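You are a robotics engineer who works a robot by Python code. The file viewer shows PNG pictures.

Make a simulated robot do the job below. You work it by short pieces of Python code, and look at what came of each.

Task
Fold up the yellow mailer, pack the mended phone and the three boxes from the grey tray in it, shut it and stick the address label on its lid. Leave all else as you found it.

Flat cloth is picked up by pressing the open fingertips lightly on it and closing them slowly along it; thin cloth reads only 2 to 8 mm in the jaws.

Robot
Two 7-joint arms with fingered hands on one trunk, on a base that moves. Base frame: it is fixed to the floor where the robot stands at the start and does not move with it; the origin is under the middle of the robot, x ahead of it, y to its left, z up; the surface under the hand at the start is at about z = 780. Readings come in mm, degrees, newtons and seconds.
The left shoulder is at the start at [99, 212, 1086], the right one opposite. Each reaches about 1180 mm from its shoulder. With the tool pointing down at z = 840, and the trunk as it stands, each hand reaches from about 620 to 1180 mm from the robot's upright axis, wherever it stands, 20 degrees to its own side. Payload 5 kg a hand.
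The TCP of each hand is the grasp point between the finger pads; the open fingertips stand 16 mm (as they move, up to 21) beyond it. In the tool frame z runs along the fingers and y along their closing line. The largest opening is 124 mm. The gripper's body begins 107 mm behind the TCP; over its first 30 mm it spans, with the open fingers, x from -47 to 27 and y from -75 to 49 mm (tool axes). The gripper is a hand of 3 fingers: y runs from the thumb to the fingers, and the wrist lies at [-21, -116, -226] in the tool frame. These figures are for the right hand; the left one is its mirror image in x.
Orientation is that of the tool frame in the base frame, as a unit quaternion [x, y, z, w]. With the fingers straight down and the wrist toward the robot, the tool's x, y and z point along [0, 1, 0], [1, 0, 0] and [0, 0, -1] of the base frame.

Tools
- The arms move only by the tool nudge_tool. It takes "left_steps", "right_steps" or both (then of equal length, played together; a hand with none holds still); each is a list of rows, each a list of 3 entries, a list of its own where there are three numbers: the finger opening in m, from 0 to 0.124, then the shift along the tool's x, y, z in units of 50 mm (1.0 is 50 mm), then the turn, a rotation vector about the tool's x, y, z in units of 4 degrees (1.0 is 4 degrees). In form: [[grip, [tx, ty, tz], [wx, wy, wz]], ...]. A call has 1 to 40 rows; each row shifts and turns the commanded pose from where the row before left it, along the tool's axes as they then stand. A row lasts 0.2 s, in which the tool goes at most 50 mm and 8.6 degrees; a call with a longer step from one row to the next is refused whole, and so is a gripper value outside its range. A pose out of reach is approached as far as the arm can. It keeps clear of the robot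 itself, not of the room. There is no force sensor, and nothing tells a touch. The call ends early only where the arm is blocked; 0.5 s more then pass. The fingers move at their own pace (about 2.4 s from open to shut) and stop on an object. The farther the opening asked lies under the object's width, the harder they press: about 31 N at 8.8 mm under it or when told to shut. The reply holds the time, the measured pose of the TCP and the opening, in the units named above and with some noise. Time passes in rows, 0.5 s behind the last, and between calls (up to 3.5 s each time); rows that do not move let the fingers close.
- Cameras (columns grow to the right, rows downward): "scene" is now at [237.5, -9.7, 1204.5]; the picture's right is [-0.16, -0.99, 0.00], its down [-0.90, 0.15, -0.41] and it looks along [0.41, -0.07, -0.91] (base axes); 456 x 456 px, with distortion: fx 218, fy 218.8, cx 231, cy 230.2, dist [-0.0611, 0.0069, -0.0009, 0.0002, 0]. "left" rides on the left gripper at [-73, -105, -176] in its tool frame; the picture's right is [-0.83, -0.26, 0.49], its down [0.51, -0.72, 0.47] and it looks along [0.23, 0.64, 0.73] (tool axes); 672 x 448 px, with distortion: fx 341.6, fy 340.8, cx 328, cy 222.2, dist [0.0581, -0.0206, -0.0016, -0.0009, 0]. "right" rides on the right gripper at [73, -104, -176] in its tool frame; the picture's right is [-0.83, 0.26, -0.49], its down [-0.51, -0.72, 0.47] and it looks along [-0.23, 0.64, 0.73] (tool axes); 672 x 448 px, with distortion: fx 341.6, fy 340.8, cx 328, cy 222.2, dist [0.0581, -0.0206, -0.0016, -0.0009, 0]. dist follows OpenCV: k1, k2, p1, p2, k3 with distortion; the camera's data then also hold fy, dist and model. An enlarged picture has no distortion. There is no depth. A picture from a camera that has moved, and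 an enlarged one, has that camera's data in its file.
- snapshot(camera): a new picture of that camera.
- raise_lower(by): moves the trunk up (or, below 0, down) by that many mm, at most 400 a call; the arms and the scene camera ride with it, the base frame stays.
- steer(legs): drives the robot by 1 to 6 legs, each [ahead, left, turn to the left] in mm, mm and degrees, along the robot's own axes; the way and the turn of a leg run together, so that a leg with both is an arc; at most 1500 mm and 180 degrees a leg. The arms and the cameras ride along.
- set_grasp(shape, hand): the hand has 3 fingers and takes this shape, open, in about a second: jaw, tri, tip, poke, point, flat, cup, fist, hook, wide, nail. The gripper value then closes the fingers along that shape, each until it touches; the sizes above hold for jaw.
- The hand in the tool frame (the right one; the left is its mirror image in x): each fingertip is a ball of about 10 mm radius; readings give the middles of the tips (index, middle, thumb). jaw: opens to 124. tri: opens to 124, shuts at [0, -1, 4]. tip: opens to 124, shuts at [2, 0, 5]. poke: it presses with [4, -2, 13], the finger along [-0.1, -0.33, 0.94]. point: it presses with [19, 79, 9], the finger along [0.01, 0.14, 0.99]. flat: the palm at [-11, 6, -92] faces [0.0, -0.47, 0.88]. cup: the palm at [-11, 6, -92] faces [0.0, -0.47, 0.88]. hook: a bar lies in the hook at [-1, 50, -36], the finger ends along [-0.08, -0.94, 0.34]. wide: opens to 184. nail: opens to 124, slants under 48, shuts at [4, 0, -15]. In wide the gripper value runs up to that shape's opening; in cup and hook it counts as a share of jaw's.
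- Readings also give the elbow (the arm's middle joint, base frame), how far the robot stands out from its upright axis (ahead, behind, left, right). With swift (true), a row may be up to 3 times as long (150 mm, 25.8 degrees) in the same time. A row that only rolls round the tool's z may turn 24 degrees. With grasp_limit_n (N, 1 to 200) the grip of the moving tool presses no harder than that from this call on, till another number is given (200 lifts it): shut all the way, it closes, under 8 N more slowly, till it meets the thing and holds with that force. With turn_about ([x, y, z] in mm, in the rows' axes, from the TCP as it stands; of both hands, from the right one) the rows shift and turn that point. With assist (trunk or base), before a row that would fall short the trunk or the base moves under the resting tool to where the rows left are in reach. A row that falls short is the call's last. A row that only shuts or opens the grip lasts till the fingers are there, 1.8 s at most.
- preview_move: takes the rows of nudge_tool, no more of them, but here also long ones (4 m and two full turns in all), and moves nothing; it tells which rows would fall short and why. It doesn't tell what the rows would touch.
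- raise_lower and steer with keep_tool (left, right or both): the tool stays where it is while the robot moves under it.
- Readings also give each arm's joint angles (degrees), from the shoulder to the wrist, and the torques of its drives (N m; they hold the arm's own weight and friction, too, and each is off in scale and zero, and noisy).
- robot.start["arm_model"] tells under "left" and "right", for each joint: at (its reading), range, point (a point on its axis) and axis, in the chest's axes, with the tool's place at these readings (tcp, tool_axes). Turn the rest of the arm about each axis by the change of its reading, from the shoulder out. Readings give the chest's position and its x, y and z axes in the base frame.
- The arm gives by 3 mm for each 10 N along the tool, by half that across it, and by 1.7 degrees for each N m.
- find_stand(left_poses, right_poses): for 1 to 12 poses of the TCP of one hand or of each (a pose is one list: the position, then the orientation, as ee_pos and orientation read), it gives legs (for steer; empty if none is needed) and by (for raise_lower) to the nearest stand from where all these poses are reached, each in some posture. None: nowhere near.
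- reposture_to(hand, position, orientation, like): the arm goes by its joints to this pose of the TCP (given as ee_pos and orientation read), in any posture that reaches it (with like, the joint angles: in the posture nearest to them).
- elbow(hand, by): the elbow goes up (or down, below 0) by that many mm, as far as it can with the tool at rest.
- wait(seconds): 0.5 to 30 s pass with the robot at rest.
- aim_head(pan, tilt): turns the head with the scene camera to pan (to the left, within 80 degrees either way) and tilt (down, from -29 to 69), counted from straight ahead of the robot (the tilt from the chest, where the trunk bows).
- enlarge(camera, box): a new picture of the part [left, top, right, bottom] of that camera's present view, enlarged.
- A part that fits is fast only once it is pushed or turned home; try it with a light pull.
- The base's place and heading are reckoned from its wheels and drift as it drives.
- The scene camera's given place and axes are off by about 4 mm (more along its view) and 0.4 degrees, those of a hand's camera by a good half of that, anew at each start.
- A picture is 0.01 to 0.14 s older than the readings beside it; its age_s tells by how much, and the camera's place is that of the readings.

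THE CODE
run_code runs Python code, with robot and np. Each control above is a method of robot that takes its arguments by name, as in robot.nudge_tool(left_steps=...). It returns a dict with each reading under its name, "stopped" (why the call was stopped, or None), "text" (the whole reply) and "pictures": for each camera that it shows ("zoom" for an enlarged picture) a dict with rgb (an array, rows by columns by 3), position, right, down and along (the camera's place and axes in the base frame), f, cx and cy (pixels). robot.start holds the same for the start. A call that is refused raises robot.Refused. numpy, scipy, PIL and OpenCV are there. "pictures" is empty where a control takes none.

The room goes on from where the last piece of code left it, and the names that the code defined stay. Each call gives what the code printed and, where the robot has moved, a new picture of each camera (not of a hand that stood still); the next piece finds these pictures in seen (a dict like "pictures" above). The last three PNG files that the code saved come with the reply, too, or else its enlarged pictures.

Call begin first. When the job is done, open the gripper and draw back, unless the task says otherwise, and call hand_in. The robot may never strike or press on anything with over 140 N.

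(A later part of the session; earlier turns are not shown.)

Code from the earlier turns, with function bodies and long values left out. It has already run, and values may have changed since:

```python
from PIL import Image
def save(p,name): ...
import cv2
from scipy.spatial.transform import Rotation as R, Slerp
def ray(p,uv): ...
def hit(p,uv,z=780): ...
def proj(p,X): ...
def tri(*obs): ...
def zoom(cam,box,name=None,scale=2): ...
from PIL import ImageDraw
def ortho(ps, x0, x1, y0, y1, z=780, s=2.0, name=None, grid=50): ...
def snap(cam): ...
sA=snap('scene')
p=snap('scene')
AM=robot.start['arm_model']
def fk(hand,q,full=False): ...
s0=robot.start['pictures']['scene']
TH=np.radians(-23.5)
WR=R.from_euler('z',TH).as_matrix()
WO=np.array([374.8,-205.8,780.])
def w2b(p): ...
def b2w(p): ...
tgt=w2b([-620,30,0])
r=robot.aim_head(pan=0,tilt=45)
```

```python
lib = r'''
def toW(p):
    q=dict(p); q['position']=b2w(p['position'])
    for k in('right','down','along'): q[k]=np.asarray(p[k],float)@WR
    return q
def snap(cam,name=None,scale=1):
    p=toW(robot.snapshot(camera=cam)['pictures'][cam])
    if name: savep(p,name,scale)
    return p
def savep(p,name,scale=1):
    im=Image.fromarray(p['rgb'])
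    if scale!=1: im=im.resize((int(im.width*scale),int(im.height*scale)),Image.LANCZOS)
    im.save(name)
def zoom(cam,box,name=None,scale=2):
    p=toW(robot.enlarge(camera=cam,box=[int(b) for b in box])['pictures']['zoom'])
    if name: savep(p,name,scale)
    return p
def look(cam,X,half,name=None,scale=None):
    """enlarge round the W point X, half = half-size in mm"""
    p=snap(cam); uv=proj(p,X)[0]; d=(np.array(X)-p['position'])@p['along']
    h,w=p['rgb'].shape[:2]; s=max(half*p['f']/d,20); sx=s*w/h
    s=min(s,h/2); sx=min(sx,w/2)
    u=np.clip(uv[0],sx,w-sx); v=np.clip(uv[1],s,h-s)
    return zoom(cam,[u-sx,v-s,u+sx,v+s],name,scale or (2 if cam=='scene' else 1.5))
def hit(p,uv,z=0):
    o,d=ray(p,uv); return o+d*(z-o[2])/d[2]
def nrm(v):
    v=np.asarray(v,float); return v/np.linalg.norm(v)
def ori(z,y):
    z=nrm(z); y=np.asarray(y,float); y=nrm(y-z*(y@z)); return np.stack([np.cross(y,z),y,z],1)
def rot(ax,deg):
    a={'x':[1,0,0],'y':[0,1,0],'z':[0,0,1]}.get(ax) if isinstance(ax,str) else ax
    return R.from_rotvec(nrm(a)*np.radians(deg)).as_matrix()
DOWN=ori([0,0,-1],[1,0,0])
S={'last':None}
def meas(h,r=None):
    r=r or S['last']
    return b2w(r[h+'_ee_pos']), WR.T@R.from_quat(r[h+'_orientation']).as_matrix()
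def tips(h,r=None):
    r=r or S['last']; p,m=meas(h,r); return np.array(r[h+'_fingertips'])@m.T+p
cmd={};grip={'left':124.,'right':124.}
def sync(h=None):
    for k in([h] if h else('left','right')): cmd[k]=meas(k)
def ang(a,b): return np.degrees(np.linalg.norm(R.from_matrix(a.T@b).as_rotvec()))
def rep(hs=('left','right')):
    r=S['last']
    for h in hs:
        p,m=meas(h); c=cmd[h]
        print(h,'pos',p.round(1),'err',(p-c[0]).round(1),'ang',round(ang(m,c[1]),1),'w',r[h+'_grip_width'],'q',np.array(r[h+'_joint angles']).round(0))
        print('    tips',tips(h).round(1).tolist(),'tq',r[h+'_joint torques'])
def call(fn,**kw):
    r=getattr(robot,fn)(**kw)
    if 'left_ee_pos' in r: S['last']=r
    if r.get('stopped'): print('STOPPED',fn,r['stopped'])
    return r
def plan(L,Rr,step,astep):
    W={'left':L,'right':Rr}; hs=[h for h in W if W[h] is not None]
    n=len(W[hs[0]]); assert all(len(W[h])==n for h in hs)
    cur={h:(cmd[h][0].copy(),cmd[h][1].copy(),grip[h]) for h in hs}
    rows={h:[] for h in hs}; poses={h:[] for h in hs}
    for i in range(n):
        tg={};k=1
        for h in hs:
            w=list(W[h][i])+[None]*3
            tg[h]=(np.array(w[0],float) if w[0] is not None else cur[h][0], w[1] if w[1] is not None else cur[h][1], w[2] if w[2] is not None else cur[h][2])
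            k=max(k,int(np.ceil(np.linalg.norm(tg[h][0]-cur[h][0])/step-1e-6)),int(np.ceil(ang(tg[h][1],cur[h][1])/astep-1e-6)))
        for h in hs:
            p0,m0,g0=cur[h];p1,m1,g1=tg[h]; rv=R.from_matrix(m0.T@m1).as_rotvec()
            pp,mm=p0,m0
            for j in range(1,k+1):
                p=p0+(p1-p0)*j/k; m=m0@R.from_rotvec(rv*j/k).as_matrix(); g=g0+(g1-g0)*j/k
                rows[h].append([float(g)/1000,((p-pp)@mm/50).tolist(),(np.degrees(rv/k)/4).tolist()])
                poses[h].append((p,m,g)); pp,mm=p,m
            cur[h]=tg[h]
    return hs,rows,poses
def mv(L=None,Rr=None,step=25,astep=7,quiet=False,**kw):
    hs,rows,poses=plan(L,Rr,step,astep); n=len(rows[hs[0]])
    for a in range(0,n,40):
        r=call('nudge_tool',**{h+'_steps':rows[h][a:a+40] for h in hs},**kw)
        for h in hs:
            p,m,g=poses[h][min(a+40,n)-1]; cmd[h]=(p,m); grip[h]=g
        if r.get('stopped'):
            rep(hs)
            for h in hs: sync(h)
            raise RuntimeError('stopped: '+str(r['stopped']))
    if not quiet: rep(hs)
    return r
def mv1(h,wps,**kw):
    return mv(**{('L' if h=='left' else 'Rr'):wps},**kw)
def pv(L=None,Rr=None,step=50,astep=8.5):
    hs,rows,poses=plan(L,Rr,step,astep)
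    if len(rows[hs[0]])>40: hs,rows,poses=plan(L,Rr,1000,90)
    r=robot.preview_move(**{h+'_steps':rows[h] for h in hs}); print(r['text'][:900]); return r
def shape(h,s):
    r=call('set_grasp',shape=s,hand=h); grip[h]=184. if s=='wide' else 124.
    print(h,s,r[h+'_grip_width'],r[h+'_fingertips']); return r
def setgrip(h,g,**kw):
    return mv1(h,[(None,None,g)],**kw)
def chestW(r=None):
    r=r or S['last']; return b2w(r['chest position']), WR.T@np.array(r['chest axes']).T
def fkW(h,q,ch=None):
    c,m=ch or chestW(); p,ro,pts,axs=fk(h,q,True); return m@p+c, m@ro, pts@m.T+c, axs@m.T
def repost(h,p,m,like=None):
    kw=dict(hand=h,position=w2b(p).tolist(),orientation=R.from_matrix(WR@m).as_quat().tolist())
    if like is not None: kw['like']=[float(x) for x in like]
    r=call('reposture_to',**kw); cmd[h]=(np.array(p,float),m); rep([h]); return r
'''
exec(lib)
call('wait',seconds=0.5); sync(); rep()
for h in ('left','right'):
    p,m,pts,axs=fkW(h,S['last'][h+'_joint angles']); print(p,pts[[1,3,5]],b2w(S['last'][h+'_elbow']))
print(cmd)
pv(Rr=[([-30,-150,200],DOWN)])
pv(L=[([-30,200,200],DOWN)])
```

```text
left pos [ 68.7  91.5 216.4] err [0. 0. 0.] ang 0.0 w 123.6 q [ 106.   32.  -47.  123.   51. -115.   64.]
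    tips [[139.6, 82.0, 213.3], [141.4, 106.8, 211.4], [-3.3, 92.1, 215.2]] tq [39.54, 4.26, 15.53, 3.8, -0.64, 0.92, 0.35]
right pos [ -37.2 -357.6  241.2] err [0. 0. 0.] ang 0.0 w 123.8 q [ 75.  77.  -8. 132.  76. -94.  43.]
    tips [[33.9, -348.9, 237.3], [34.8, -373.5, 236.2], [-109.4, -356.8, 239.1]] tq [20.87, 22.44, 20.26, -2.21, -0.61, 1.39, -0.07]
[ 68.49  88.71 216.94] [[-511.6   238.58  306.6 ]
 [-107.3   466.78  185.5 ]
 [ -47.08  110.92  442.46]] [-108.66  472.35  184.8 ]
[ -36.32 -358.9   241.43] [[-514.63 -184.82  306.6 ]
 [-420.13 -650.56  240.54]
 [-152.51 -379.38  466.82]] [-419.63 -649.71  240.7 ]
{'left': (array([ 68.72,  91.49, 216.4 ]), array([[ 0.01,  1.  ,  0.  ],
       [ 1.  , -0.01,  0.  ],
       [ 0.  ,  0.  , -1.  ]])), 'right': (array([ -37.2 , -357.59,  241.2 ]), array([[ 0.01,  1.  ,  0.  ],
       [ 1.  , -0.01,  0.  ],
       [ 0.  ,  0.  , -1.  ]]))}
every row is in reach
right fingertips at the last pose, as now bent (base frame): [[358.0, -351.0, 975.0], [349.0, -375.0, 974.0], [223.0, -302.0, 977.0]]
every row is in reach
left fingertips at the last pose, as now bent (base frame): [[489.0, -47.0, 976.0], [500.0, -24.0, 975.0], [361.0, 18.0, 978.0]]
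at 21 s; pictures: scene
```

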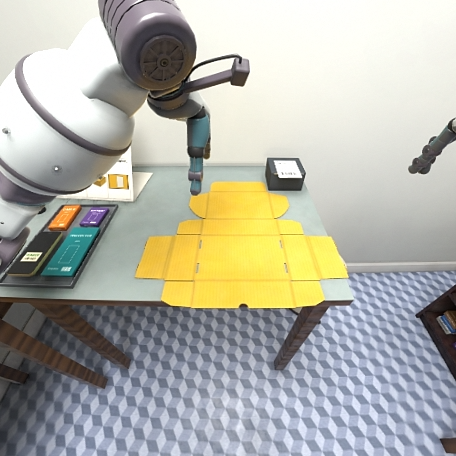

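```python
mv(L=[([-20,260,220],DOWN)],Rr=[([-20,-60,230],rot('z',80)@DOWN)])
robot.aim_head(pan=-8,tilt=25)
ims=[];shp={}
for s,g in [('jaw',124),('jaw',0),('nail',48),('nail',0),('poke',124),('point',124),('flat',124),('hook',124),('wide',184),('tip',0),('tri',0),('fist',124)]:
    if S['last']['right_shape']!=s: shape('right',s)
    if g!=grip['right']: setgrip('right',g,quiet=True); call('wait',seconds=0.8)
    print(s,g,S['last']['right_grip_width'],S['last']['right_fingertips'])
    p=look('scene',cmd['right'][0]+[0,0,70],150); shp[(s,g)]=p
    im=Image.fromarray(p['rgb']); ImageDraw.Draw(im).text((5,5),f'{s} {g}',fill=(255,0,0)); ims.append(np.array(im))
Image.fromarray(np.vstack([np.hstack(ims[:3]),np.hstack(ims[3:6])])).save('a.png')
Image.fromarray(np.vstack([np.hstack(ims[6:9]),np.hstack(ims[9:12])])).save('b.png')
```

```text
left pos [-19.9 260.8 221.5] err [0.1 0.8 1.5] ang 0.1 w 123.6 q [114.  66. -53. 137.  70. -97.  64.]
    tips [[51.1, 251.9, 218.5], [52.6, 276.7, 216.6], [-91.9, 260.8, 220.2]] tq [26.58, 7.68, 16.07, -0.13, -0.96, 0.63, 0.25]
right pos [-18.8 -59.2 229.4] err [ 1.2  0.8 -0.6] ang 0.3 w 123.8 q [ 97.  37. -32. 121.  94. -98.  -7.]
    tips [[-15.1, 12.3, 225.3], [9.3, 9.0, 224.3], [-31.9, -130.2, 227.4]] tq [38.46, 5.77, 18.25, 2.77, 0.36, 1.64, 0.0]
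jaw 124 123.8 [[9.1, 71.0, 4.1], [-15.5, 72.1, 5.2], [0.4, -72.2, 1.9]]
jaw 0 0.3 [[9.8, 4.1, 4.5], [-13.6, 0.2, 3.0], [0.6, -5.5, 2.7]]
right nail 111.7 [[0.3, 67.5, 4.4], [-13.0, -3.8, -56.0], [-0.7, -65.5, 4.0]]
nail 48 46.0 [[2.5, 32.9, -13.7], [-13.2, -4.1, -56.8], [2.5, -33.8, -16.2]]
nail 0 0.0 [[6.8, 4.4, -15.7], [-13.4, -4.8, -65.7], [1.4, -8.6, -16.9]]
right poke 0.0 [[3.9, 5.0, 5.1], [-12.9, -4.3, -50.5], [19.1, -1.4, -42.9]]
poke 124 0.0 [[3.9, 5.0, 5.1], [-12.9, -4.3, -50.5], [19.1, -1.4, -42.9]]
right point 0.0 [[18.5, 77.5, 0.1], [-14.0, -8.5, -63.3], [22.4, 39.6, -33.1]]
point 124 0.0 [[18.5, 77.5, 0.1], [-14.0, -8.5, -63.3], [22.4, 39.6, -33.1]]
right flat 118.9 [[17.2, 117.1, -29.0], [-15.3, 126.5, -18.7], [53.1, 68.5, -56.8]]
flat 124 118.9 [[17.2, 117.1, -29.0], [-15.3, 126.5, -18.7], [53.1, 68.5, -56.8]]
right hook 40.0 [[12.0, 44.7, -18.1], [-14.5, 49.0, -11.1], [61.7, 61.2, -53.3]]
hook 124 40.0 [[12.0, 44.7, -18.1], [-14.5, 49.0, -11.1], [61.7, 61.2, -53.3]]
right wide 153.6 [[8.2, 98.0, -18.3], [-16.3, 100.1, -16.9], [8.1, -95.3, -14.2]]
wide 184 153.6 [[8.2, 98.0, -18.3], [-16.3, 100.1, -16.9], [8.1, -95.3, -14.2]]
right tip 123.2 [[0.8, 71.9, 2.3], [-13.4, -2.0, -51.4], [0.1, -74.5, 1.7]]
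tip 0 7.6 [[4.4, 5.2, 6.2], [-13.0, -3.7, -56.9], [1.6, -24.6, 3.6]]
right tri 115.5 [[10.7, 67.5, 4.5], [-13.4, 63.9, 6.4], [0.3, -70.8, 2.7]]
tri 0 30.6 [[11.8, 62.7, 6.0], [-11.6, 5.6, 3.6], [1.6, -7.6, 2.4]]
right fist 0.0 [[8.7, -7.7, -65.2], [-13.9, -9.0, -67.1], [26.4, 25.1, -24.7]]
fist 124 0.0 [[8.7, -7.7, -65.2], [-13.9, -9.0, -67.1], [26.4, 25.1, -24.7]]
at 63 s; pictures: scene, right, left, a.png, b.png
```

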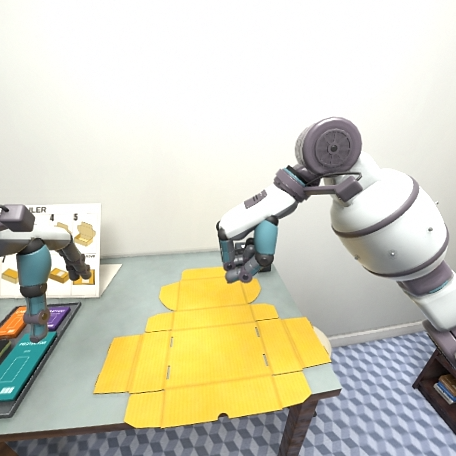

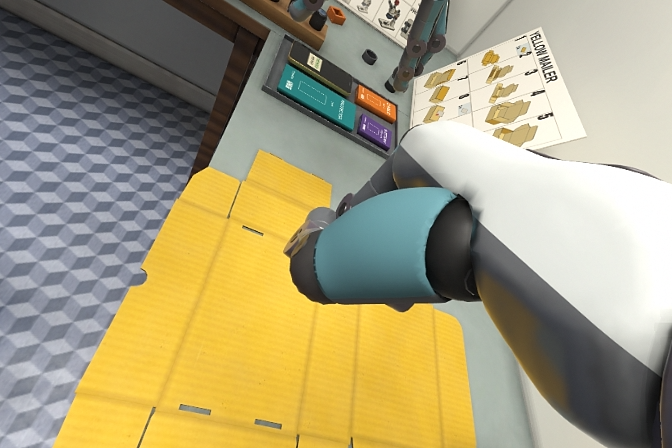

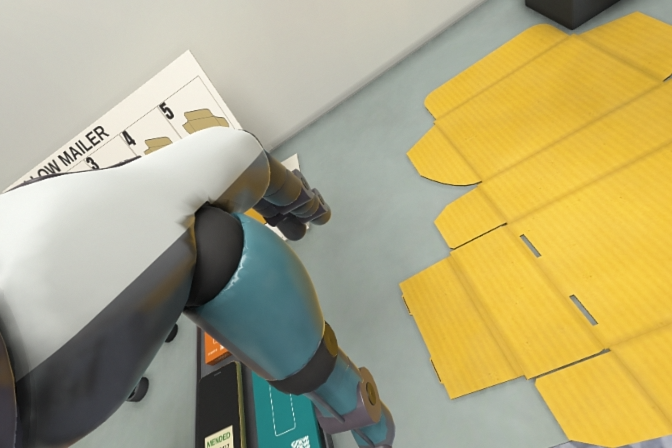

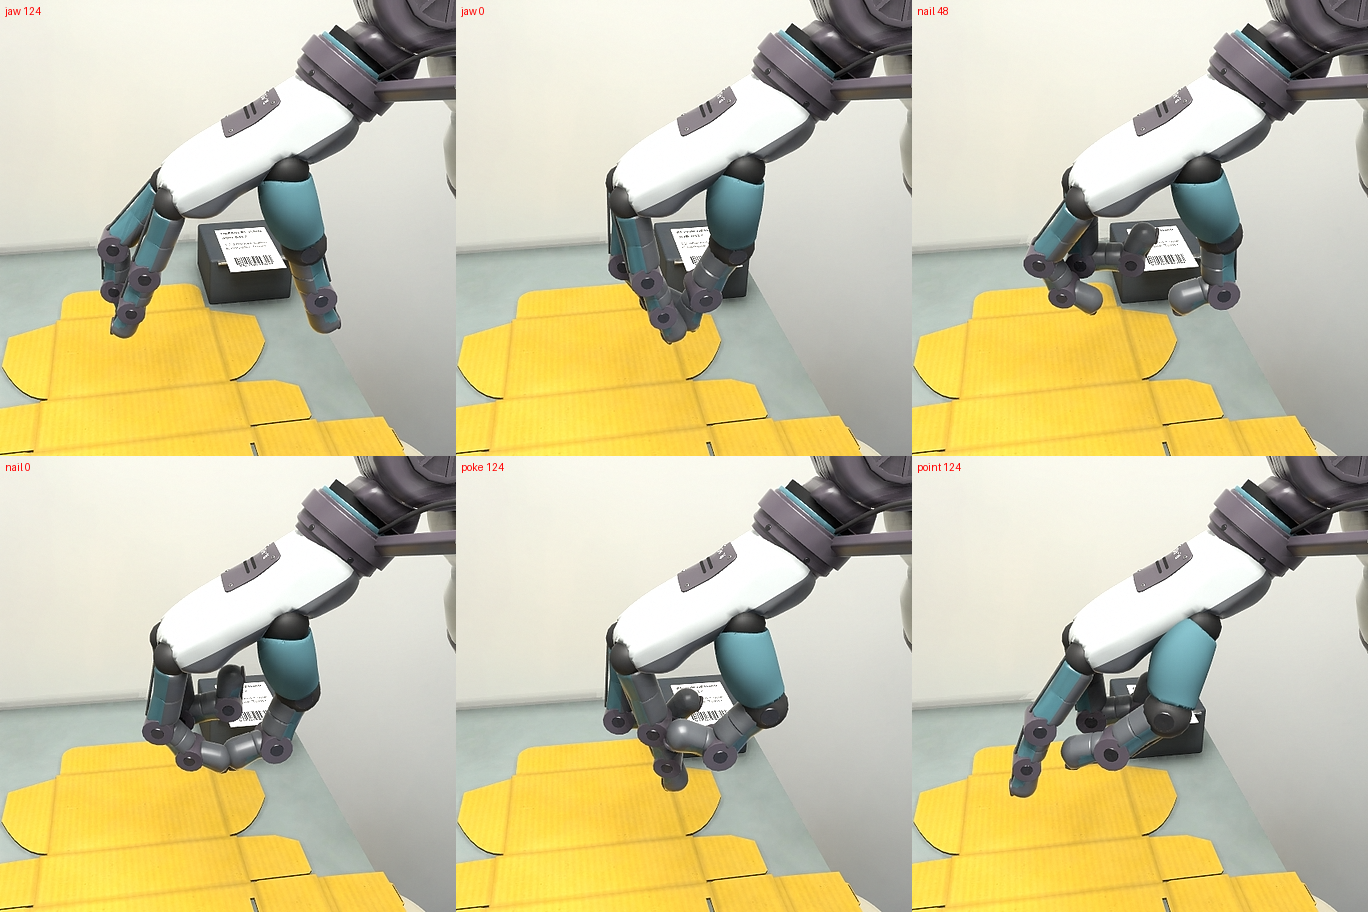

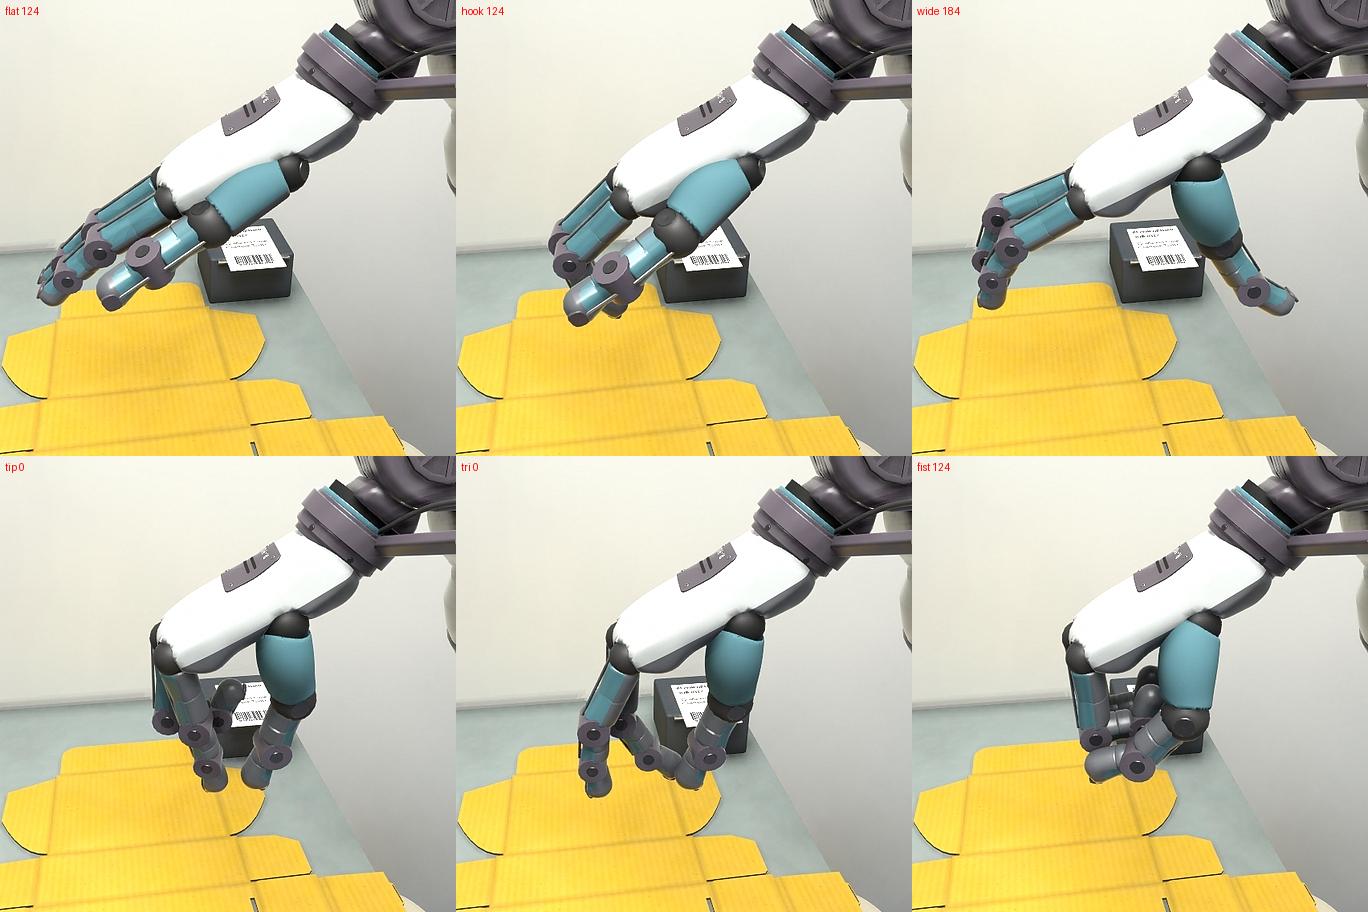

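```python
shape('right','jaw')
def ortho(ps,x0,x1,y0,y1,z=0,s=2.0,name=None,grid=50,_o=ortho): return _o(ps,x0,x1,y0,y1,z,s,name,grid)
mv(L=[([20,300,250],DOWN)],Rr=[([20,-300,250],DOWN)])
robot.aim_head(pan=-3,tilt=45)
sc=snap('scene')
uv=proj(sc,[[-150,270,0],[-150,-270,0],[360,270,0],[360,-270,0]]);print(uv)
tl=[zoom('scene',[u,v,u+84,v+84]) for u in (115,190,265) for v in (170,240)]
ortho(tl,-170,390,-290,290,z=2,s=2.2,name='a.png')
pl=snap('left');pr=snap('right')
ortho([pl],-170,390,-290,290,z=2,s=1.5,name='b.png')
ortho([pr],-170,390,-290,290,z=2,s=1.5,name='c.png')
```

```text
right jaw 114.3 [[10.1, 67.4, 4.9], [-14.0, 65.4, 6.1], [4.0, -64.7, 3.1]]
left pos [ 21.6 300.3 250. ] err [1.6 0.3 0. ] ang 0.1 w 123.6 q [116.  67. -53. 130.  72. -95.  56.]
    tips [[92.6, 291.4, 246.9], [94.2, 316.2, 245.0], [-50.4, 300.3, 248.8]] tq [27.15, 7.76, 16.28, -0.35, -1.06, 0.71, 0.55]
right pos [  21.4 -299.5  248.9] err [ 1.4  0.5 -1.1] ang 0.6 w 120.4 q [  94.   64.  -26.  127.   69. -102.   46.]
    tips [[91.7, -290.6, 244.8], [93.0, -315.1, 243.5], [-51.5, -299.5, 247.1]] tq [29.75, 12.58, 19.89, -0.14, -0.69, 1.21, -0.04]
[[109.78 317.83]
 [356.99 303.56]
 [154.18 183.65]
 [296.06 178.91]]
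at 68 s; pictures: scene, right, left, a.png, b.png, c.png
```

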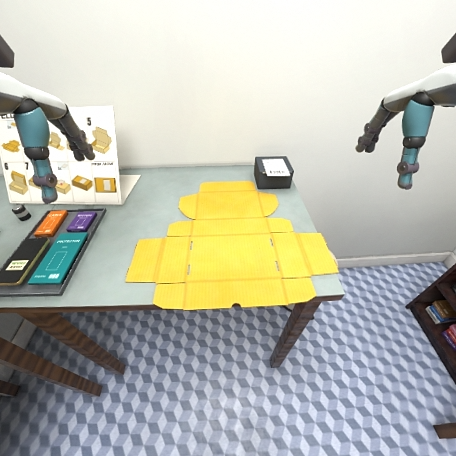

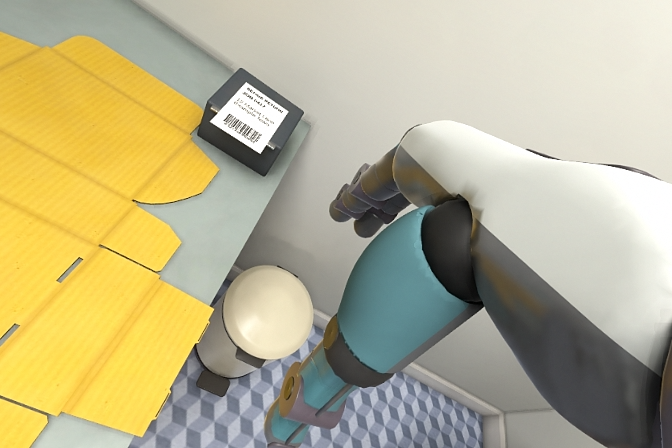

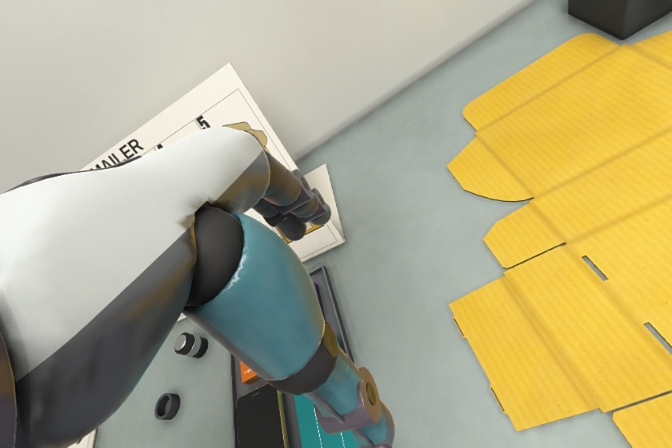

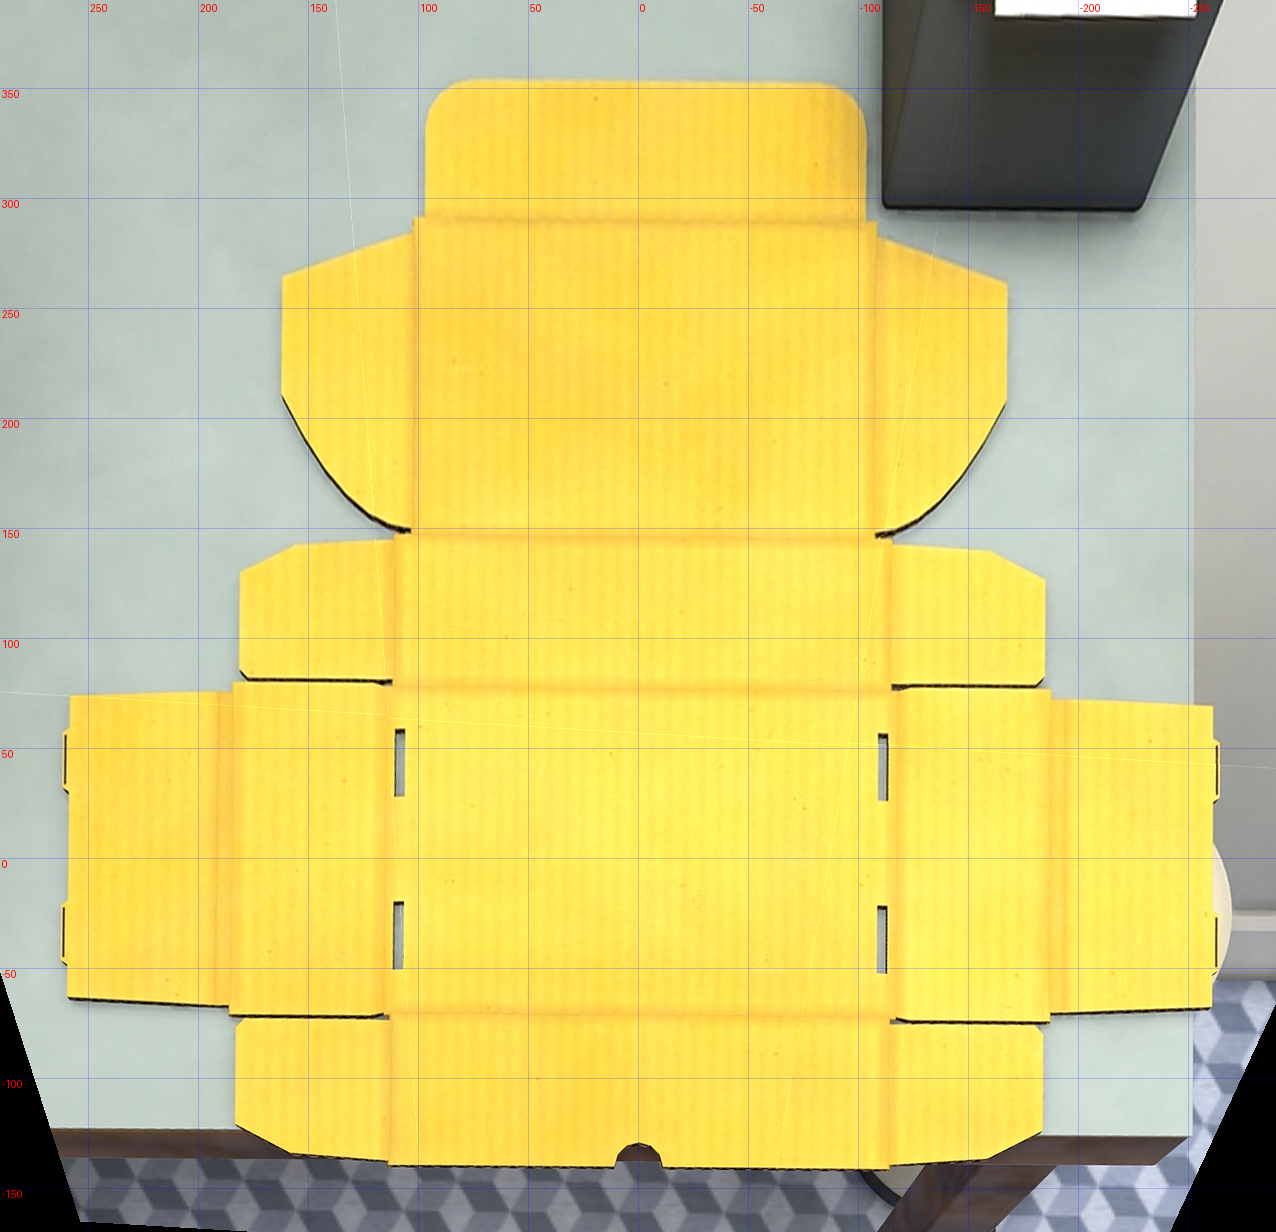

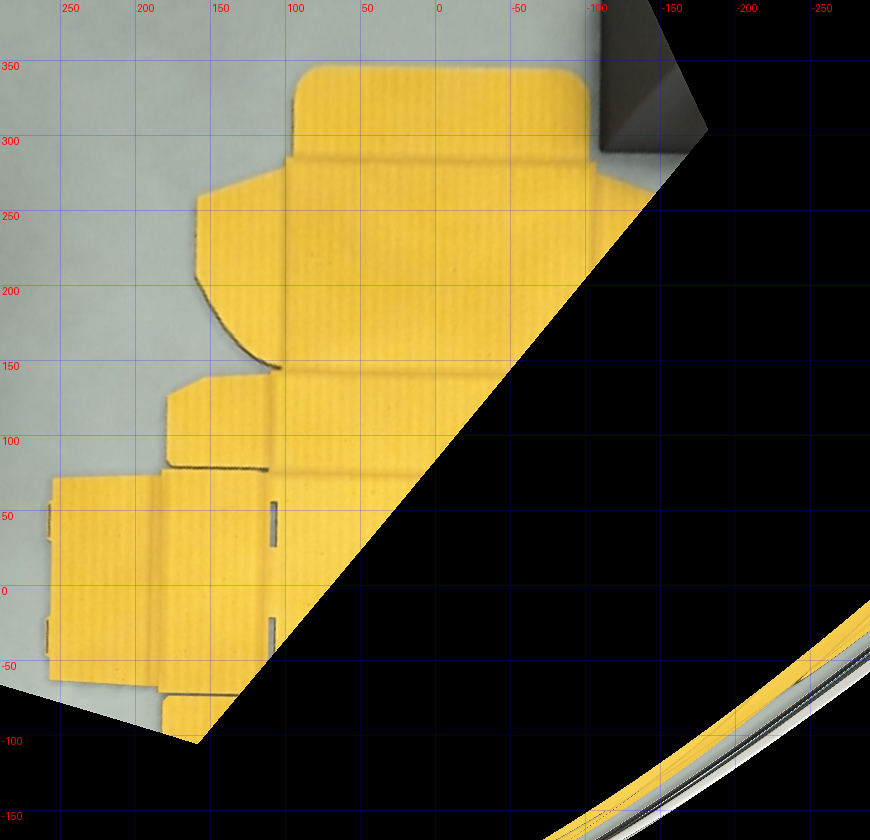

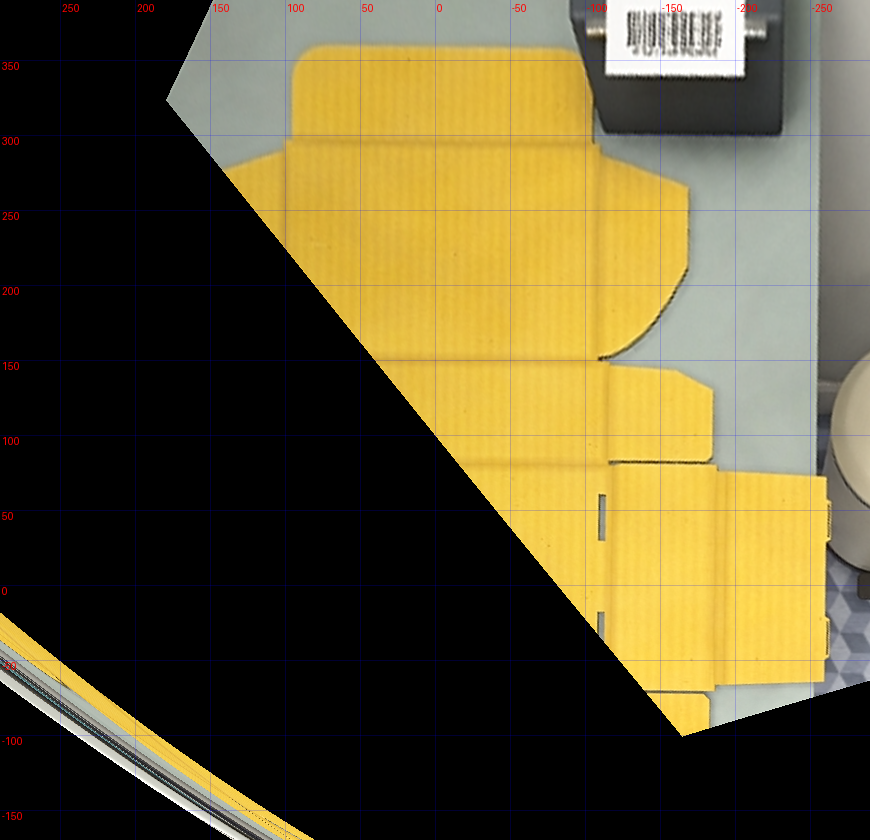

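```python
def ortho_arr(ps,x0,x1,y0,y1,z=0,s=2.0):
    H=int((x1-x0)*s);W=int((y1-y0)*s)
    xs=x1-(np.arange(H)+.5)/s; ys=y1-(np.arange(W)+.5)/s
    X=np.stack([np.repeat(xs,W),np.tile(ys,H),np.full(H*W,z)],1)
    out=np.zeros((H,W,3),np.uint8); M=np.zeros((H,W),bool)
    for p in ps:
        uv=proj(p,X).reshape(H,W,2).astype(np.float32)
        h,w=p['rgb'].shape[:2]
        D=X-p['position']; c=(D@p['along'])/np.linalg.norm(D,axis=1)
        m=(uv[...,0]>=1)&(uv[...,0]<=w-2)&(uv[...,1]>=1)&(uv[...,1]<=h-2)&(c>0.5).reshape(H,W)
        im=cv2.remap(p['rgb'],uv[...,0],uv[...,1],cv2.INTER_CUBIC)
        out[m]=im[m]; M|=m
    return out,M
def ortho(ps,x0,x1,y0,y1,z=0,s=2.0,name=None,grid=50):
    out,M=ortho_arr(ps,x0,x1,y0,y1,z,s); H,W=M.shape
    im=Image.fromarray(out)
    if grid:
        d=ImageDraw.Draw(im,'RGBA')
        for x in range(int(np.ceil(x0/grid))*grid,int(x1),grid):
            d.line([(0,(x1-x)*s),(W,(x1-x)*s)],fill=(0,0,255,50)); d.text((2,(x1-x)*s),str(x),fill=(255,0,0,255))
        for y in range(int(np.ceil(y0/grid))*grid,int(y1),grid):
            d.line([((y1-y)*s,0),((y1-y)*s,H)],fill=(0,0,255,50)); d.text(((y1-y)*s+2,2),str(y),fill=(255,0,0,255))
    if name: im.save(name)
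    return im
views=[('scene',t) for t in tl]+[('left',pl),('right',pr)]
def grab(cams):
    call('wait',seconds=0.5)
    for c in cams: views.append((c,snap(c)))
mv(L=[([0,200,120],rot('z',-20)@DOWN)],Rr=[([0,-200,120],rot('z',20)@DOWN)]); grab(['left','right'])
mv(L=[([150,130,170],rot('z',-70)@DOWN)],Rr=[([0,-330,250],rot('z',0)@DOWN)]); grab(['left'])
mv(L=[([80,60,130],rot('z',10)@DOWN)]); grab(['left'])
mv(L=[([-20,100,300],rot('z',-20)@rot('y',-20)@DOWN)]); grab(['left'])
mv(L=[([0,330,250],DOWN)],Rr=[([150,-130,170],rot('z',70)@DOWN)]); grab(['right'])
mv(Rr=[([80,-60,130],rot('z',-10)@DOWN)]); grab(['right'])
mv(Rr=[([-20,-100,300],rot('z',20)@rot('y',-20)@DOWN)]); grab(['right'])
mv(Rr=[([0,-330,250],DOWN)])
for pan,tilt in[(-30,45),(25,45),(0,65),(0,20)]:
    call('aim_head',pan=pan,tilt=tilt); p=snap('scene')
    uv=proj(p,[[-150,270,0],[-150,-270,0],[360,170,0],[360,-170,0]]); a=uv.min(0).clip(0,455);b=uv.max(0).clip(0,455)
    views.append(('scene',zoom('scene',[a[0],a[1],b[0],b[1]])))
call('aim_head',pan=-3,tilt=45)
```

```text
left pos [ -0.2 199.4 120.7] err [-0.2 -0.6  0.7] ang 0.4 w 123.6 q [104.  63. -59. 136.  63. -81.  50.]
    tips [[63.4, 166.5, 117.2], [73.4, 189.3, 115.4], [-67.8, 224.2, 119.8]] tq [29.82, 10.34, 17.48, 2.55, -0.62, 0.89, 0.42]
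right pos [   0.7 -198.6  120.2] err [0.7 1.4 0.2] ang 0.2 w 120.4 q [ 82.  61. -32. 135.  63. -87.  37.]
    tips [[63.7, -166.1, 116.1], [73.4, -188.6, 115.0], [-67.7, -223.6, 118.3]] tq [28.11, 15.33, 20.94, 2.55, -0.41, 1.58, 0.0]
left pos [151.2 130.5 168.3] err [ 1.2  0.5 -1.7] ang 0.1 w 123.6 q [112.  44. -59. 100.  94. -77. -17.]
    tips [[167.0, 60.7, 165.2], [190.8, 67.7, 163.3], [126.7, 198.2, 167.1]] tq [42.81, 5.21, 19.41, 4.72, 0.81, 1.01, 0.32]
right pos [   1.2 -329.5  248.5] err [ 1.2  0.5 -1.5] ang 0.2 w 120.4 q [ 90.  70. -23. 128.  72. -98.  44.]
    tips [[71.5, -320.4, 244.6], [72.9, -344.9, 243.6], [-71.7, -329.7, 246.4]] tq [26.4, 15.16, 19.76, -1.49, -0.67, 1.23, -0.01]
left pos [ 79.9  59.  129.7] err [-0.1 -1.  -0.3] ang 0.1 w 123.6 q [ 115.   34.  -71.  122.   50. -106.   85.]
    tips [[151.4, 62.6, 126.6], [148.6, 87.3, 124.7], [9.0, 46.5, 128.5]] tq [39.97, 3.98, 18.67, 2.85, -1.14, 0.17, 0.33]
left pos [-20.8  99.3 299.5] err [-0.8 -0.7 -0.5] ang 0.2 w 123.6 q [125.  52. -58. 142.  60. -88.  66.]
    tips [[39.9, 67.9, 320.9], [50.3, 90.5, 319.7], [-84.0, 122.3, 273.7]] tq [30.1, 2.4, 14.87, -3.01, -1.29, 0.88, 0.61]
left pos [  1.1 328.3 250.1] err [ 1.1 -1.7  0.1] ang 0.1 w 123.6 q [120.  74. -57. 132.  76. -91.  54.]
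    tips [[72.1, 319.2, 247.1], [73.7, 344.0, 245.2], [-70.9, 328.5, 248.8]] tq [24.4, 4.43, 17.91, -2.28, -0.83, 0.84, 0.59]
right pos [ 151.5 -129.7  168.7] err [ 1.5  0.3 -1.3] ang 0.4 w 120.4 q [ 98.  39. -37.  98.  86. -92. -22.]
    tips [[167.4, -60.7, 164.8], [190.8, -67.9, 163.6], [126.4, -198.2, 166.7]] tq [44.92, 6.32, 21.29, 7.09, 0.63, 1.34, -0.02]
right pos [ 83.4 -58.5 128.8] err [ 3.4  1.5 -1.2] ang 0.2 w 120.4 q [ 103.   36.  -56.  124.   44. -111.   74.]
    tips [[154.3, -61.9, 125.0], [151.3, -86.2, 123.8], [11.6, -45.9, 126.6]] tq [40.04, 2.72, 22.4, 3.65, -0.86, 0.82, 0.0]
right pos [-17.5 -98.5 298.6] err [ 2.5  1.5 -1.4] ang 0.3 w 120.4 q [111.  56. -44. 142.  62. -88.  56.]
    tips [[42.9, -67.2, 319.1], [52.7, -89.7, 318.4], [-81.2, -121.6, 271.6]] tq [29.88, 4.18, 18.44, -4.84, -1.05, 1.47, -0.01]
right pos [  -1.4 -328.2  249.9] err [-1.4  1.8 -0.1] ang 0.5 w 120.4 q [103.  76. -40. 129.  76. -90.  46.]
    tips [[69.0, -319.4, 245.6], [70.2, -343.9, 244.4], [-74.3, -328.0, 248.2]] tq [24.81, 10.43, 21.3, -2.38, -0.68, 1.19, 0.0]
at 101 s; pictures: scene, right, left, 132_zoom.png, 135_zoom.png, 138_zoom.png
```

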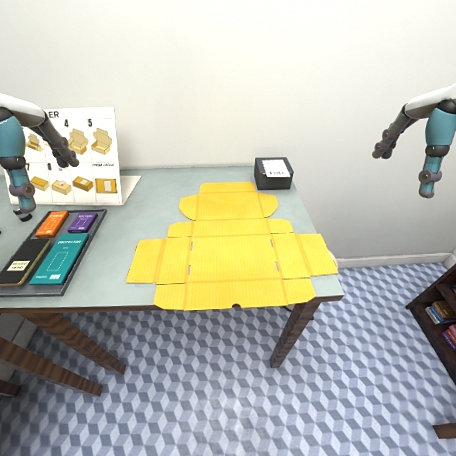

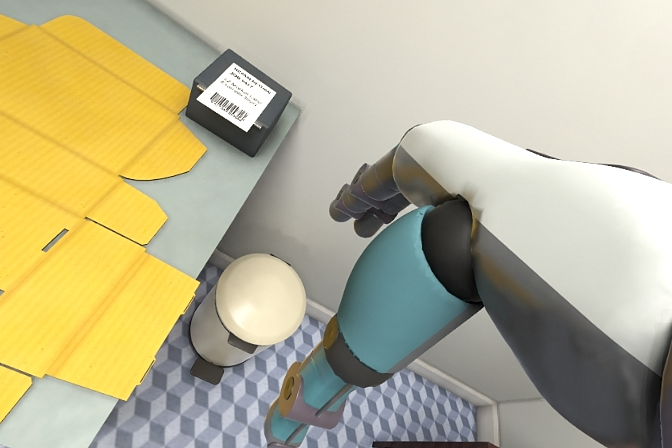

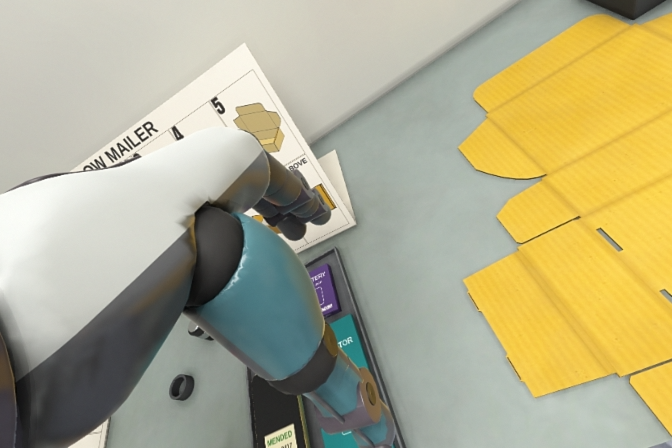

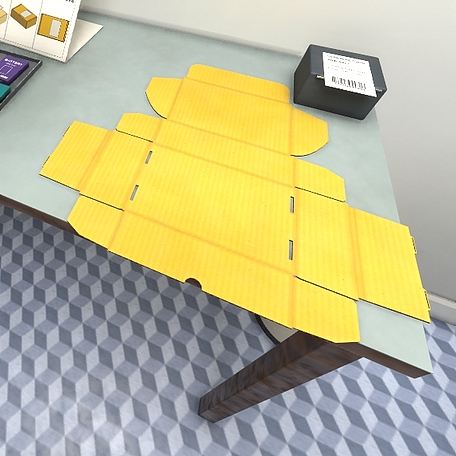

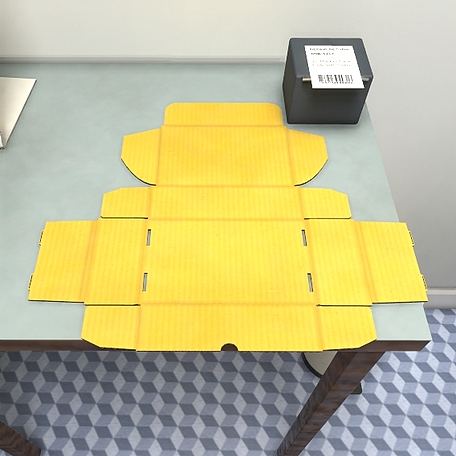

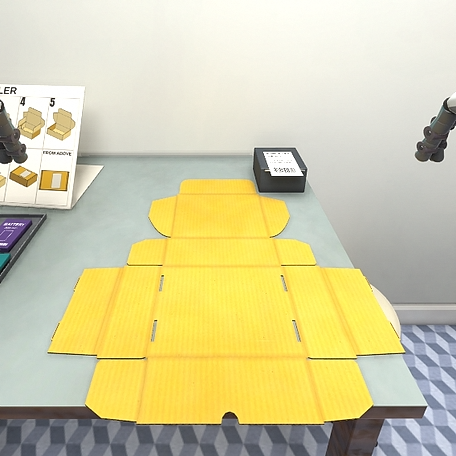

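```python
from scipy.optimize import least_squares
def yel(a):
    a=a.astype(np.float32); return np.clip(((a[...,0]-a[...,2])/(a[...,0]+30)-0.1)/0.35,0,1)
box=(-180,400,-300,300); s=2.0
ref,_=ortho_arr(tl,*box,z=2,s=s); ry=yel(ref)
px=[(445,88),(850,90),(283,276),(282,398),(1007,283),(1007,402),(415,222),(876,228),(400,535),(888,540),(241,573),(1045,580),(70,696),(68,997),(1213,706),(1212,1007),(236,682),(1048,688),(232,1018),(1046,1024),(400,762),(398,935),(883,767),(882,940),(639,1152),(237,1124),(1042,1131)]
F=np.array([[390-r_/2.2,290-c/2.2] for c,r_ in px])
obs=[]
for vi,(c,p) in enumerate(views):
    o,M=ortho_arr([p],*box,z=2,s=s); oy=yel(o)
    n=0
    for fi,f in enumerate(F):
        r0=int(round((box[1]-f[0])*s)); c0=int(round((box[3]-f[1])*s)); h=38 if 20<=fi<=23 else 26; m=34
        if r0-h-m<0 or c0-h-m<0 or r0+h+m>M.shape[0] or c0+h+m>M.shape[1]: m=12
        T=ry[r0-h:r0+h,c0-h:c0+h]; I=oy[r0-h-m:r0+h+m,c0-h-m:c0+h+m]
        if not M[r0-h-10:r0+h+10,c0-h-10:c0+h+10].all(): continue
        res=cv2.matchTemplate(cv2.GaussianBlur(I,(0,0),1.2),cv2.GaussianBlur(T,(0,0),1.2),cv2.TM_CCOEFF_NORMED)
        _,mx,_,loc=cv2.minMaxLoc(res)
        if mx<0.9 or min(loc)==0 or max(loc)==2*m: continue
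        dx,dy=loc[0]-m,loc[1]-m
        X=[f[0]-dy/s,f[1]-dx/s,2]
        obs.append((vi,fi,proj(p,X)[0])); n+=1
    print(c,n,end='; ')
cams=['scene','left','right']
def corr(p,x):
    A=np.stack([p['right'],p['down'],p['along']],1); q=dict(p)
    q['position']=p['position']+A@x[:3]; B=A@R.from_rotvec(np.radians(x[3:6])).as_matrix()
    q['right'],q['down'],q['along']=B.T; return q
def resid(x):
    z=x[18]; P=x[19:].reshape(-1,2); out=[]
    ps=[corr(p,x[6*cams.index(c):6*cams.index(c)+6]) for c,p in views]
    for vi,fi,uv in obs:
        p=ps[vi]; X=np.r_[P[fi],z]; d=(X-p['position'])@p['along']
        out+=list((proj(p,X)[0]-uv)*d/p['f']/0.6)
    pri=np.array([3,3,5,.4,.4,.4]+[2,2,3,.25,.25,.25]*2)
    return np.r_[out,x[:18]/pri,(z-2)/5]
x0=np.r_[np.zeros(18),2,F.ravel()]
sol=least_squares(resid,x0,loss='soft_l1')
print();print(np.sqrt(np.mean(resid(x0)**2)),np.sqrt(np.mean(sol.fun**2)))
print(sol.x[:18].reshape(3,6),sol.x[18]); print(np.c_[F,sol.x[19:].reshape(-1,2)-F].round(1))
cov=np.linalg.inv(sol.jac.T@sol.jac); print(np.sqrt(np.diag(cov))[:21])
```

```text
scene 5; scene 3; scene 4; scene 1; scene 5; scene 4; left 11; right 11; left 12; right 12; left 12; left 10; left 14; right 14; right 9; right 12; scene 26; scene 27; scene 26; scene 25; 
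9.209806232772925 8.933306077586806
[[-0.38  0.25  2.06  0.3   0.17  0.09]
 [-2.85 -4.19 -3.83  0.07 -0.18 -0.09]
 [-1.51 -1.33 -4.52 -0.    0.26 -0.07]] 5.571188043834129
[[ 350.    87.7    3.5   -1.9]
 [ 349.1  -96.4    3.    -2. ]
 [ 264.5  161.4    1.8   -2.3]
 [ 209.1  161.8    1.    -2. ]
 [ 261.4 -167.7    2.2   -1.3]
 [ 207.3 -167.7    0.6   -2.8]
 [ 289.1  101.4    3.2   -1.3]
 [ 286.4 -108.2    0.9   -2. ]
 [ 146.8  108.2    1.4   -2. ]
 [ 144.5 -113.6    0.9   -1.6]
 [ 129.5  180.5    7.2   10.6]
 [ 126.4 -185.     1.2   -1.2]
 [  73.6  258.2    2.3   -2.6]
 [ -63.2  259.1    1.7   -2.8]
 [  69.1 -261.4    1.8   -1.2]
 [ -67.7 -260.9    0.4    0.6]
 [  80.   182.7    2.1   -1.9]
 [  77.3 -186.4    1.5   -0.6]
 [ -72.7  184.5    1.7   -2.1]
 [ -75.5 -185.5    0.5    0.6]
 [  43.6  108.2    1.3   -2. ]
 [ -35.   109.1    2.1   -1.8]
 [  41.4 -111.4    0.9   -0.4]
 [ -37.3 -110.9    0.9    0.2]
 [-133.6   -0.5    1.2   -0.6]
 [-120.9  182.3    1.7   -2.1]
 [-124.1 -183.6    0.5    1. ]]
[0.42 0.43 0.25 0.04 0.04 0.02 0.73 0.65 0.67 0.07 0.09 0.07 0.57 0.64 0.53 0.07 0.07 0.05 0.5  0.69 0.38]
at 101 s; pictures: none, as the robot has not moved
```

```python
for thr in(8,4,3):
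    e=np.linalg.norm(resid(sol.x)[:2*len(obs)].reshape(-1,2),axis=1)
    obs=[o for o,ee in zip(obs,e) if ee<thr and o[1]!=10]
    sol=least_squares(lambda x:np.r_[resid(x),(x[19:]-F.ravel())/20],sol.x,loss='soft_l1')
    print(len(obs),np.sqrt(np.mean(sol.fun[:2*len(obs)]**2))*.6)
print(sol.x[:18].reshape(3,6),sol.x[18])
e=resid(sol.x)[:2*len(obs)].reshape(-1,2)*.6
for vi in range(len(views)):
    k=[i for i,o in enumerate(obs) if o[0]==vi]
    if k: print(views[vi][0],len(k),e[k].mean(0),e[k].std(0))
CAL={c:sol.x[6*i:6*i+6].copy() for i,c in enumerate(cams)}
def snap(cam,name=None,scale=1):
    p=corr(toW(robot.snapshot(camera=cam)['pictures'][cam]),CAL[cam])
    if name: savep(p,name,scale)
    return p
def zoom(cam,box,name=None,scale=2):
    p=corr(toW(robot.enlarge(camera=cam,box=[int(b) for b in box])['pictures']['zoom']),CAL[cam])
    if name: savep(p,name,scale)
    return p
def last(cam): return corr(toW(seen[cam]),CAL[cam])
ZB=sol.x[18]
ortho([corr(t,CAL['scene']) for t in tl],-170,390,-290,290,z=ZB,s=2,name='a.png',grid=50)
```

```text
191 0.5798518266708266
189 0.5321620857255012
183 0.46577348567063914
[[-0.57 -0.2   2.33  0.28  0.16  0.09]
 [-2.59 -3.49 -6.08  0.05 -0.46 -0.36]
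 [ 0.22 -1.25 -4.95  0.05  0.08 -0.06]] 5.300238830511861
scene 2 [-0.67 -0.44] [0.   0.14]
scene 3 [-0.37  0.06] [0.13 0.19]
scene 4 [ 0.01 -0.61] [0.41 0.13]
scene 1 [-0.13  0.43] [0. 0.]
scene 5 [-0.11 -0.56] [0.23 0.16]
scene 3 [-0.2   0.11] [0.14 0.3 ]
left 7 [ 0.54 -0.41] [0.43 0.33]
right 6 [0.06 1.2 ] [0.22 0.2 ]
left 8 [-0.11  0.2 ] [0.36 0.27]
right 11 [ 0.04 -0.06] [0.25 0.34]
left 5 [-0.66 -0.55] [0.31 0.5 ]
left 5 [1.19 0.23] [0.42 0.7 ]
left 8 [-0.47  0.45] [0.36 0.59]
right 9 [0.04 0.04] [0.15 0.96]
right 7 [-0.27 -0.09] [0.58 0.27]
right 8 [ 0.03 -0.38] [0.24 0.39]
scene 23 [0.18 0.16] [0.31 0.32]
scene 22 [-0.06 -0.04] [0.3  0.23]
scene 24 [ 0.17 -0.04] [0.26 0.28]
scene 22 [-0.1  0.1] [0.23 0.19]
at 101 s; pictures: a.png
```

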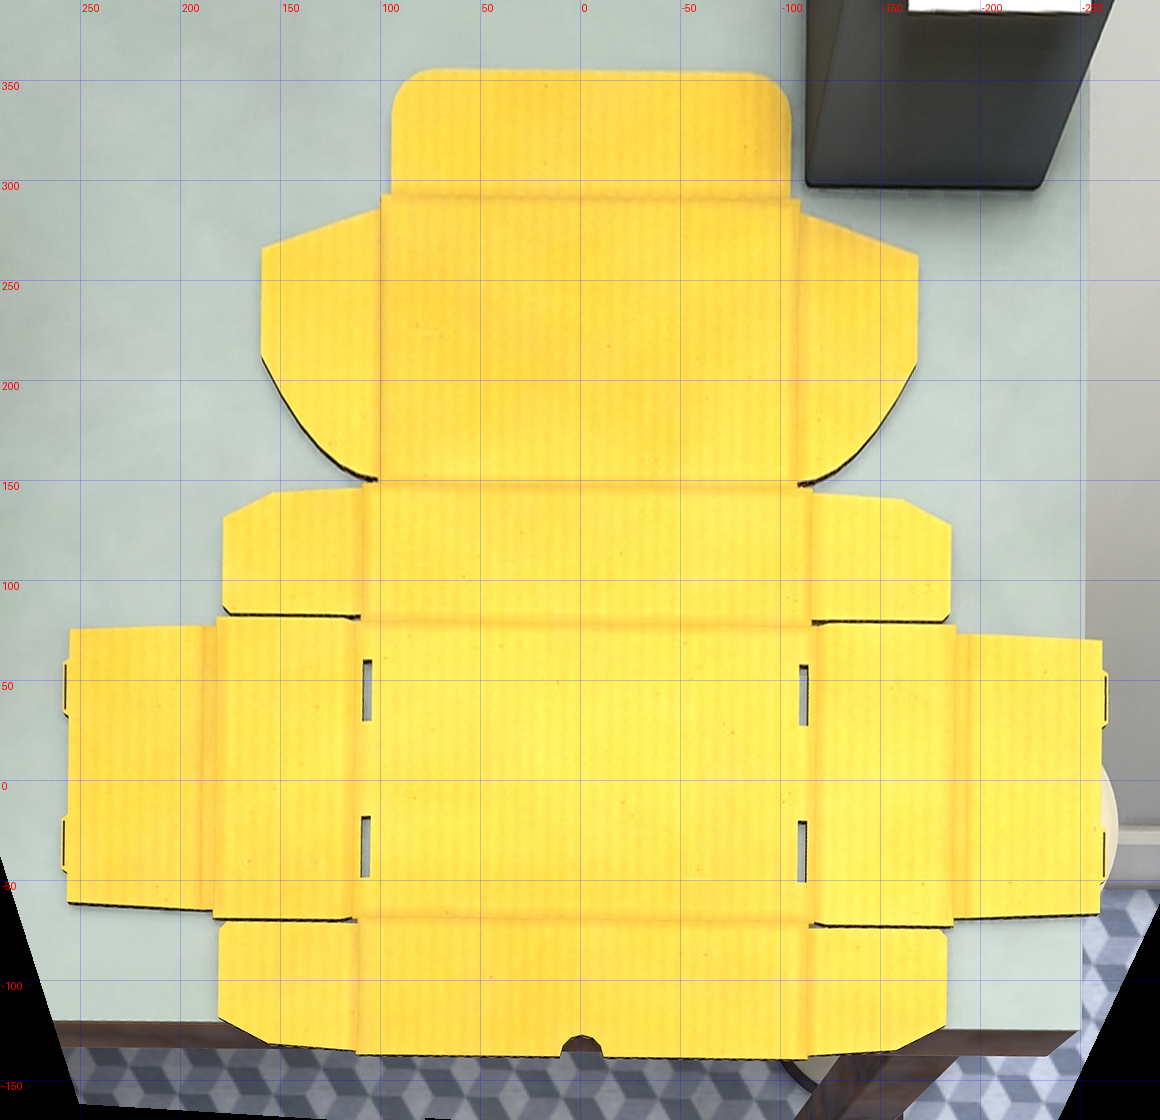

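```python
mL=rot('z',-80)@DOWN
mv(L=[([35,20,120],mL,100),([35,20,32],mL,100)])
for z in(28,25,23,21,19,17):
    r=mv(L=[([35,20,z],mL)],quiet=True)
    p,m=meas('left'); print(z,p.round(1),round(ang(m,mL),2),tips('left')[:,2].round(1),r['left_fingertips'],r['left_joint torques'])
```

```text
left pos [34.9 19.1 30. ] err [-0.1 -0.9 -2. ] ang 0.4 w 101.2 q [104.  41. -69. 114.  84. -66. -12.]
    tips [[37.6, -40.4, 25.6], [60.7, -36.2, 24.8], [23.4, 79.0, 26.0]] tq [39.3, 5.82, 19.29, 5.4, 0.84, 1.19, 0.33]
28 [35.4 18.2 27.3] 0.37 [22.9 22.1 23.3] [[-7.9, 59.0, 4.2], [15.5, 59.0, 5.0], [-0.6, -61.0, 4.2]] [39.76, 6.98, 19.29, 5.12, 0.52, 1.16, 0.39]
25 [36.7 20.7 25.7] 0.37 [21.3 20.5 21.7] [[-7.9, 59.0, 4.2], [15.5, 59.0, 5.0], [-0.6, -61.0, 4.2]] [38.72, 8.06, 20.14, 6.88, 0.54, 1.36, 0.48]
23 [34.5 19.6 21.8] 0.37 [17.4 16.6 17.8] [[-7.9, 59.0, 4.2], [15.5, 59.0, 5.0], [-0.6, -61.0, 4.2]] [37.41, 5.59, 21.0, 5.56, 0.82, 1.4, 0.47]
21 [35.8 20.3 19.8] 0.37 [15.4 14.6 15.8] [[-7.9, 59.0, 4.2], [15.5, 59.0, 5.0], [-0.6, -61.0, 4.2]] [38.42, 6.53, 20.79, 6.42, 0.63, 1.27, 0.53]
19 [35.9 20.1 18.7] 0.33 [14.4 13.6 14.6] [[-7.9, 59.0, 4.2], [15.5, 59.0, 5.0], [-0.6, -61.0, 4.2]] [38.52, 6.72, 19.55, 5.98, 0.5, 0.81, 0.55]
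17 [35.8 20.3 18.5] 0.29 [14.5 13.7 14.1] [[-7.9, 59.0, 4.2], [15.5, 59.0, 5.0], [-0.6, -61.0, 4.2]] [37.19, 6.5, 18.68, 5.9, 0.41, 0.75, 0.46]
at 109 s; pictures: scene, left
```

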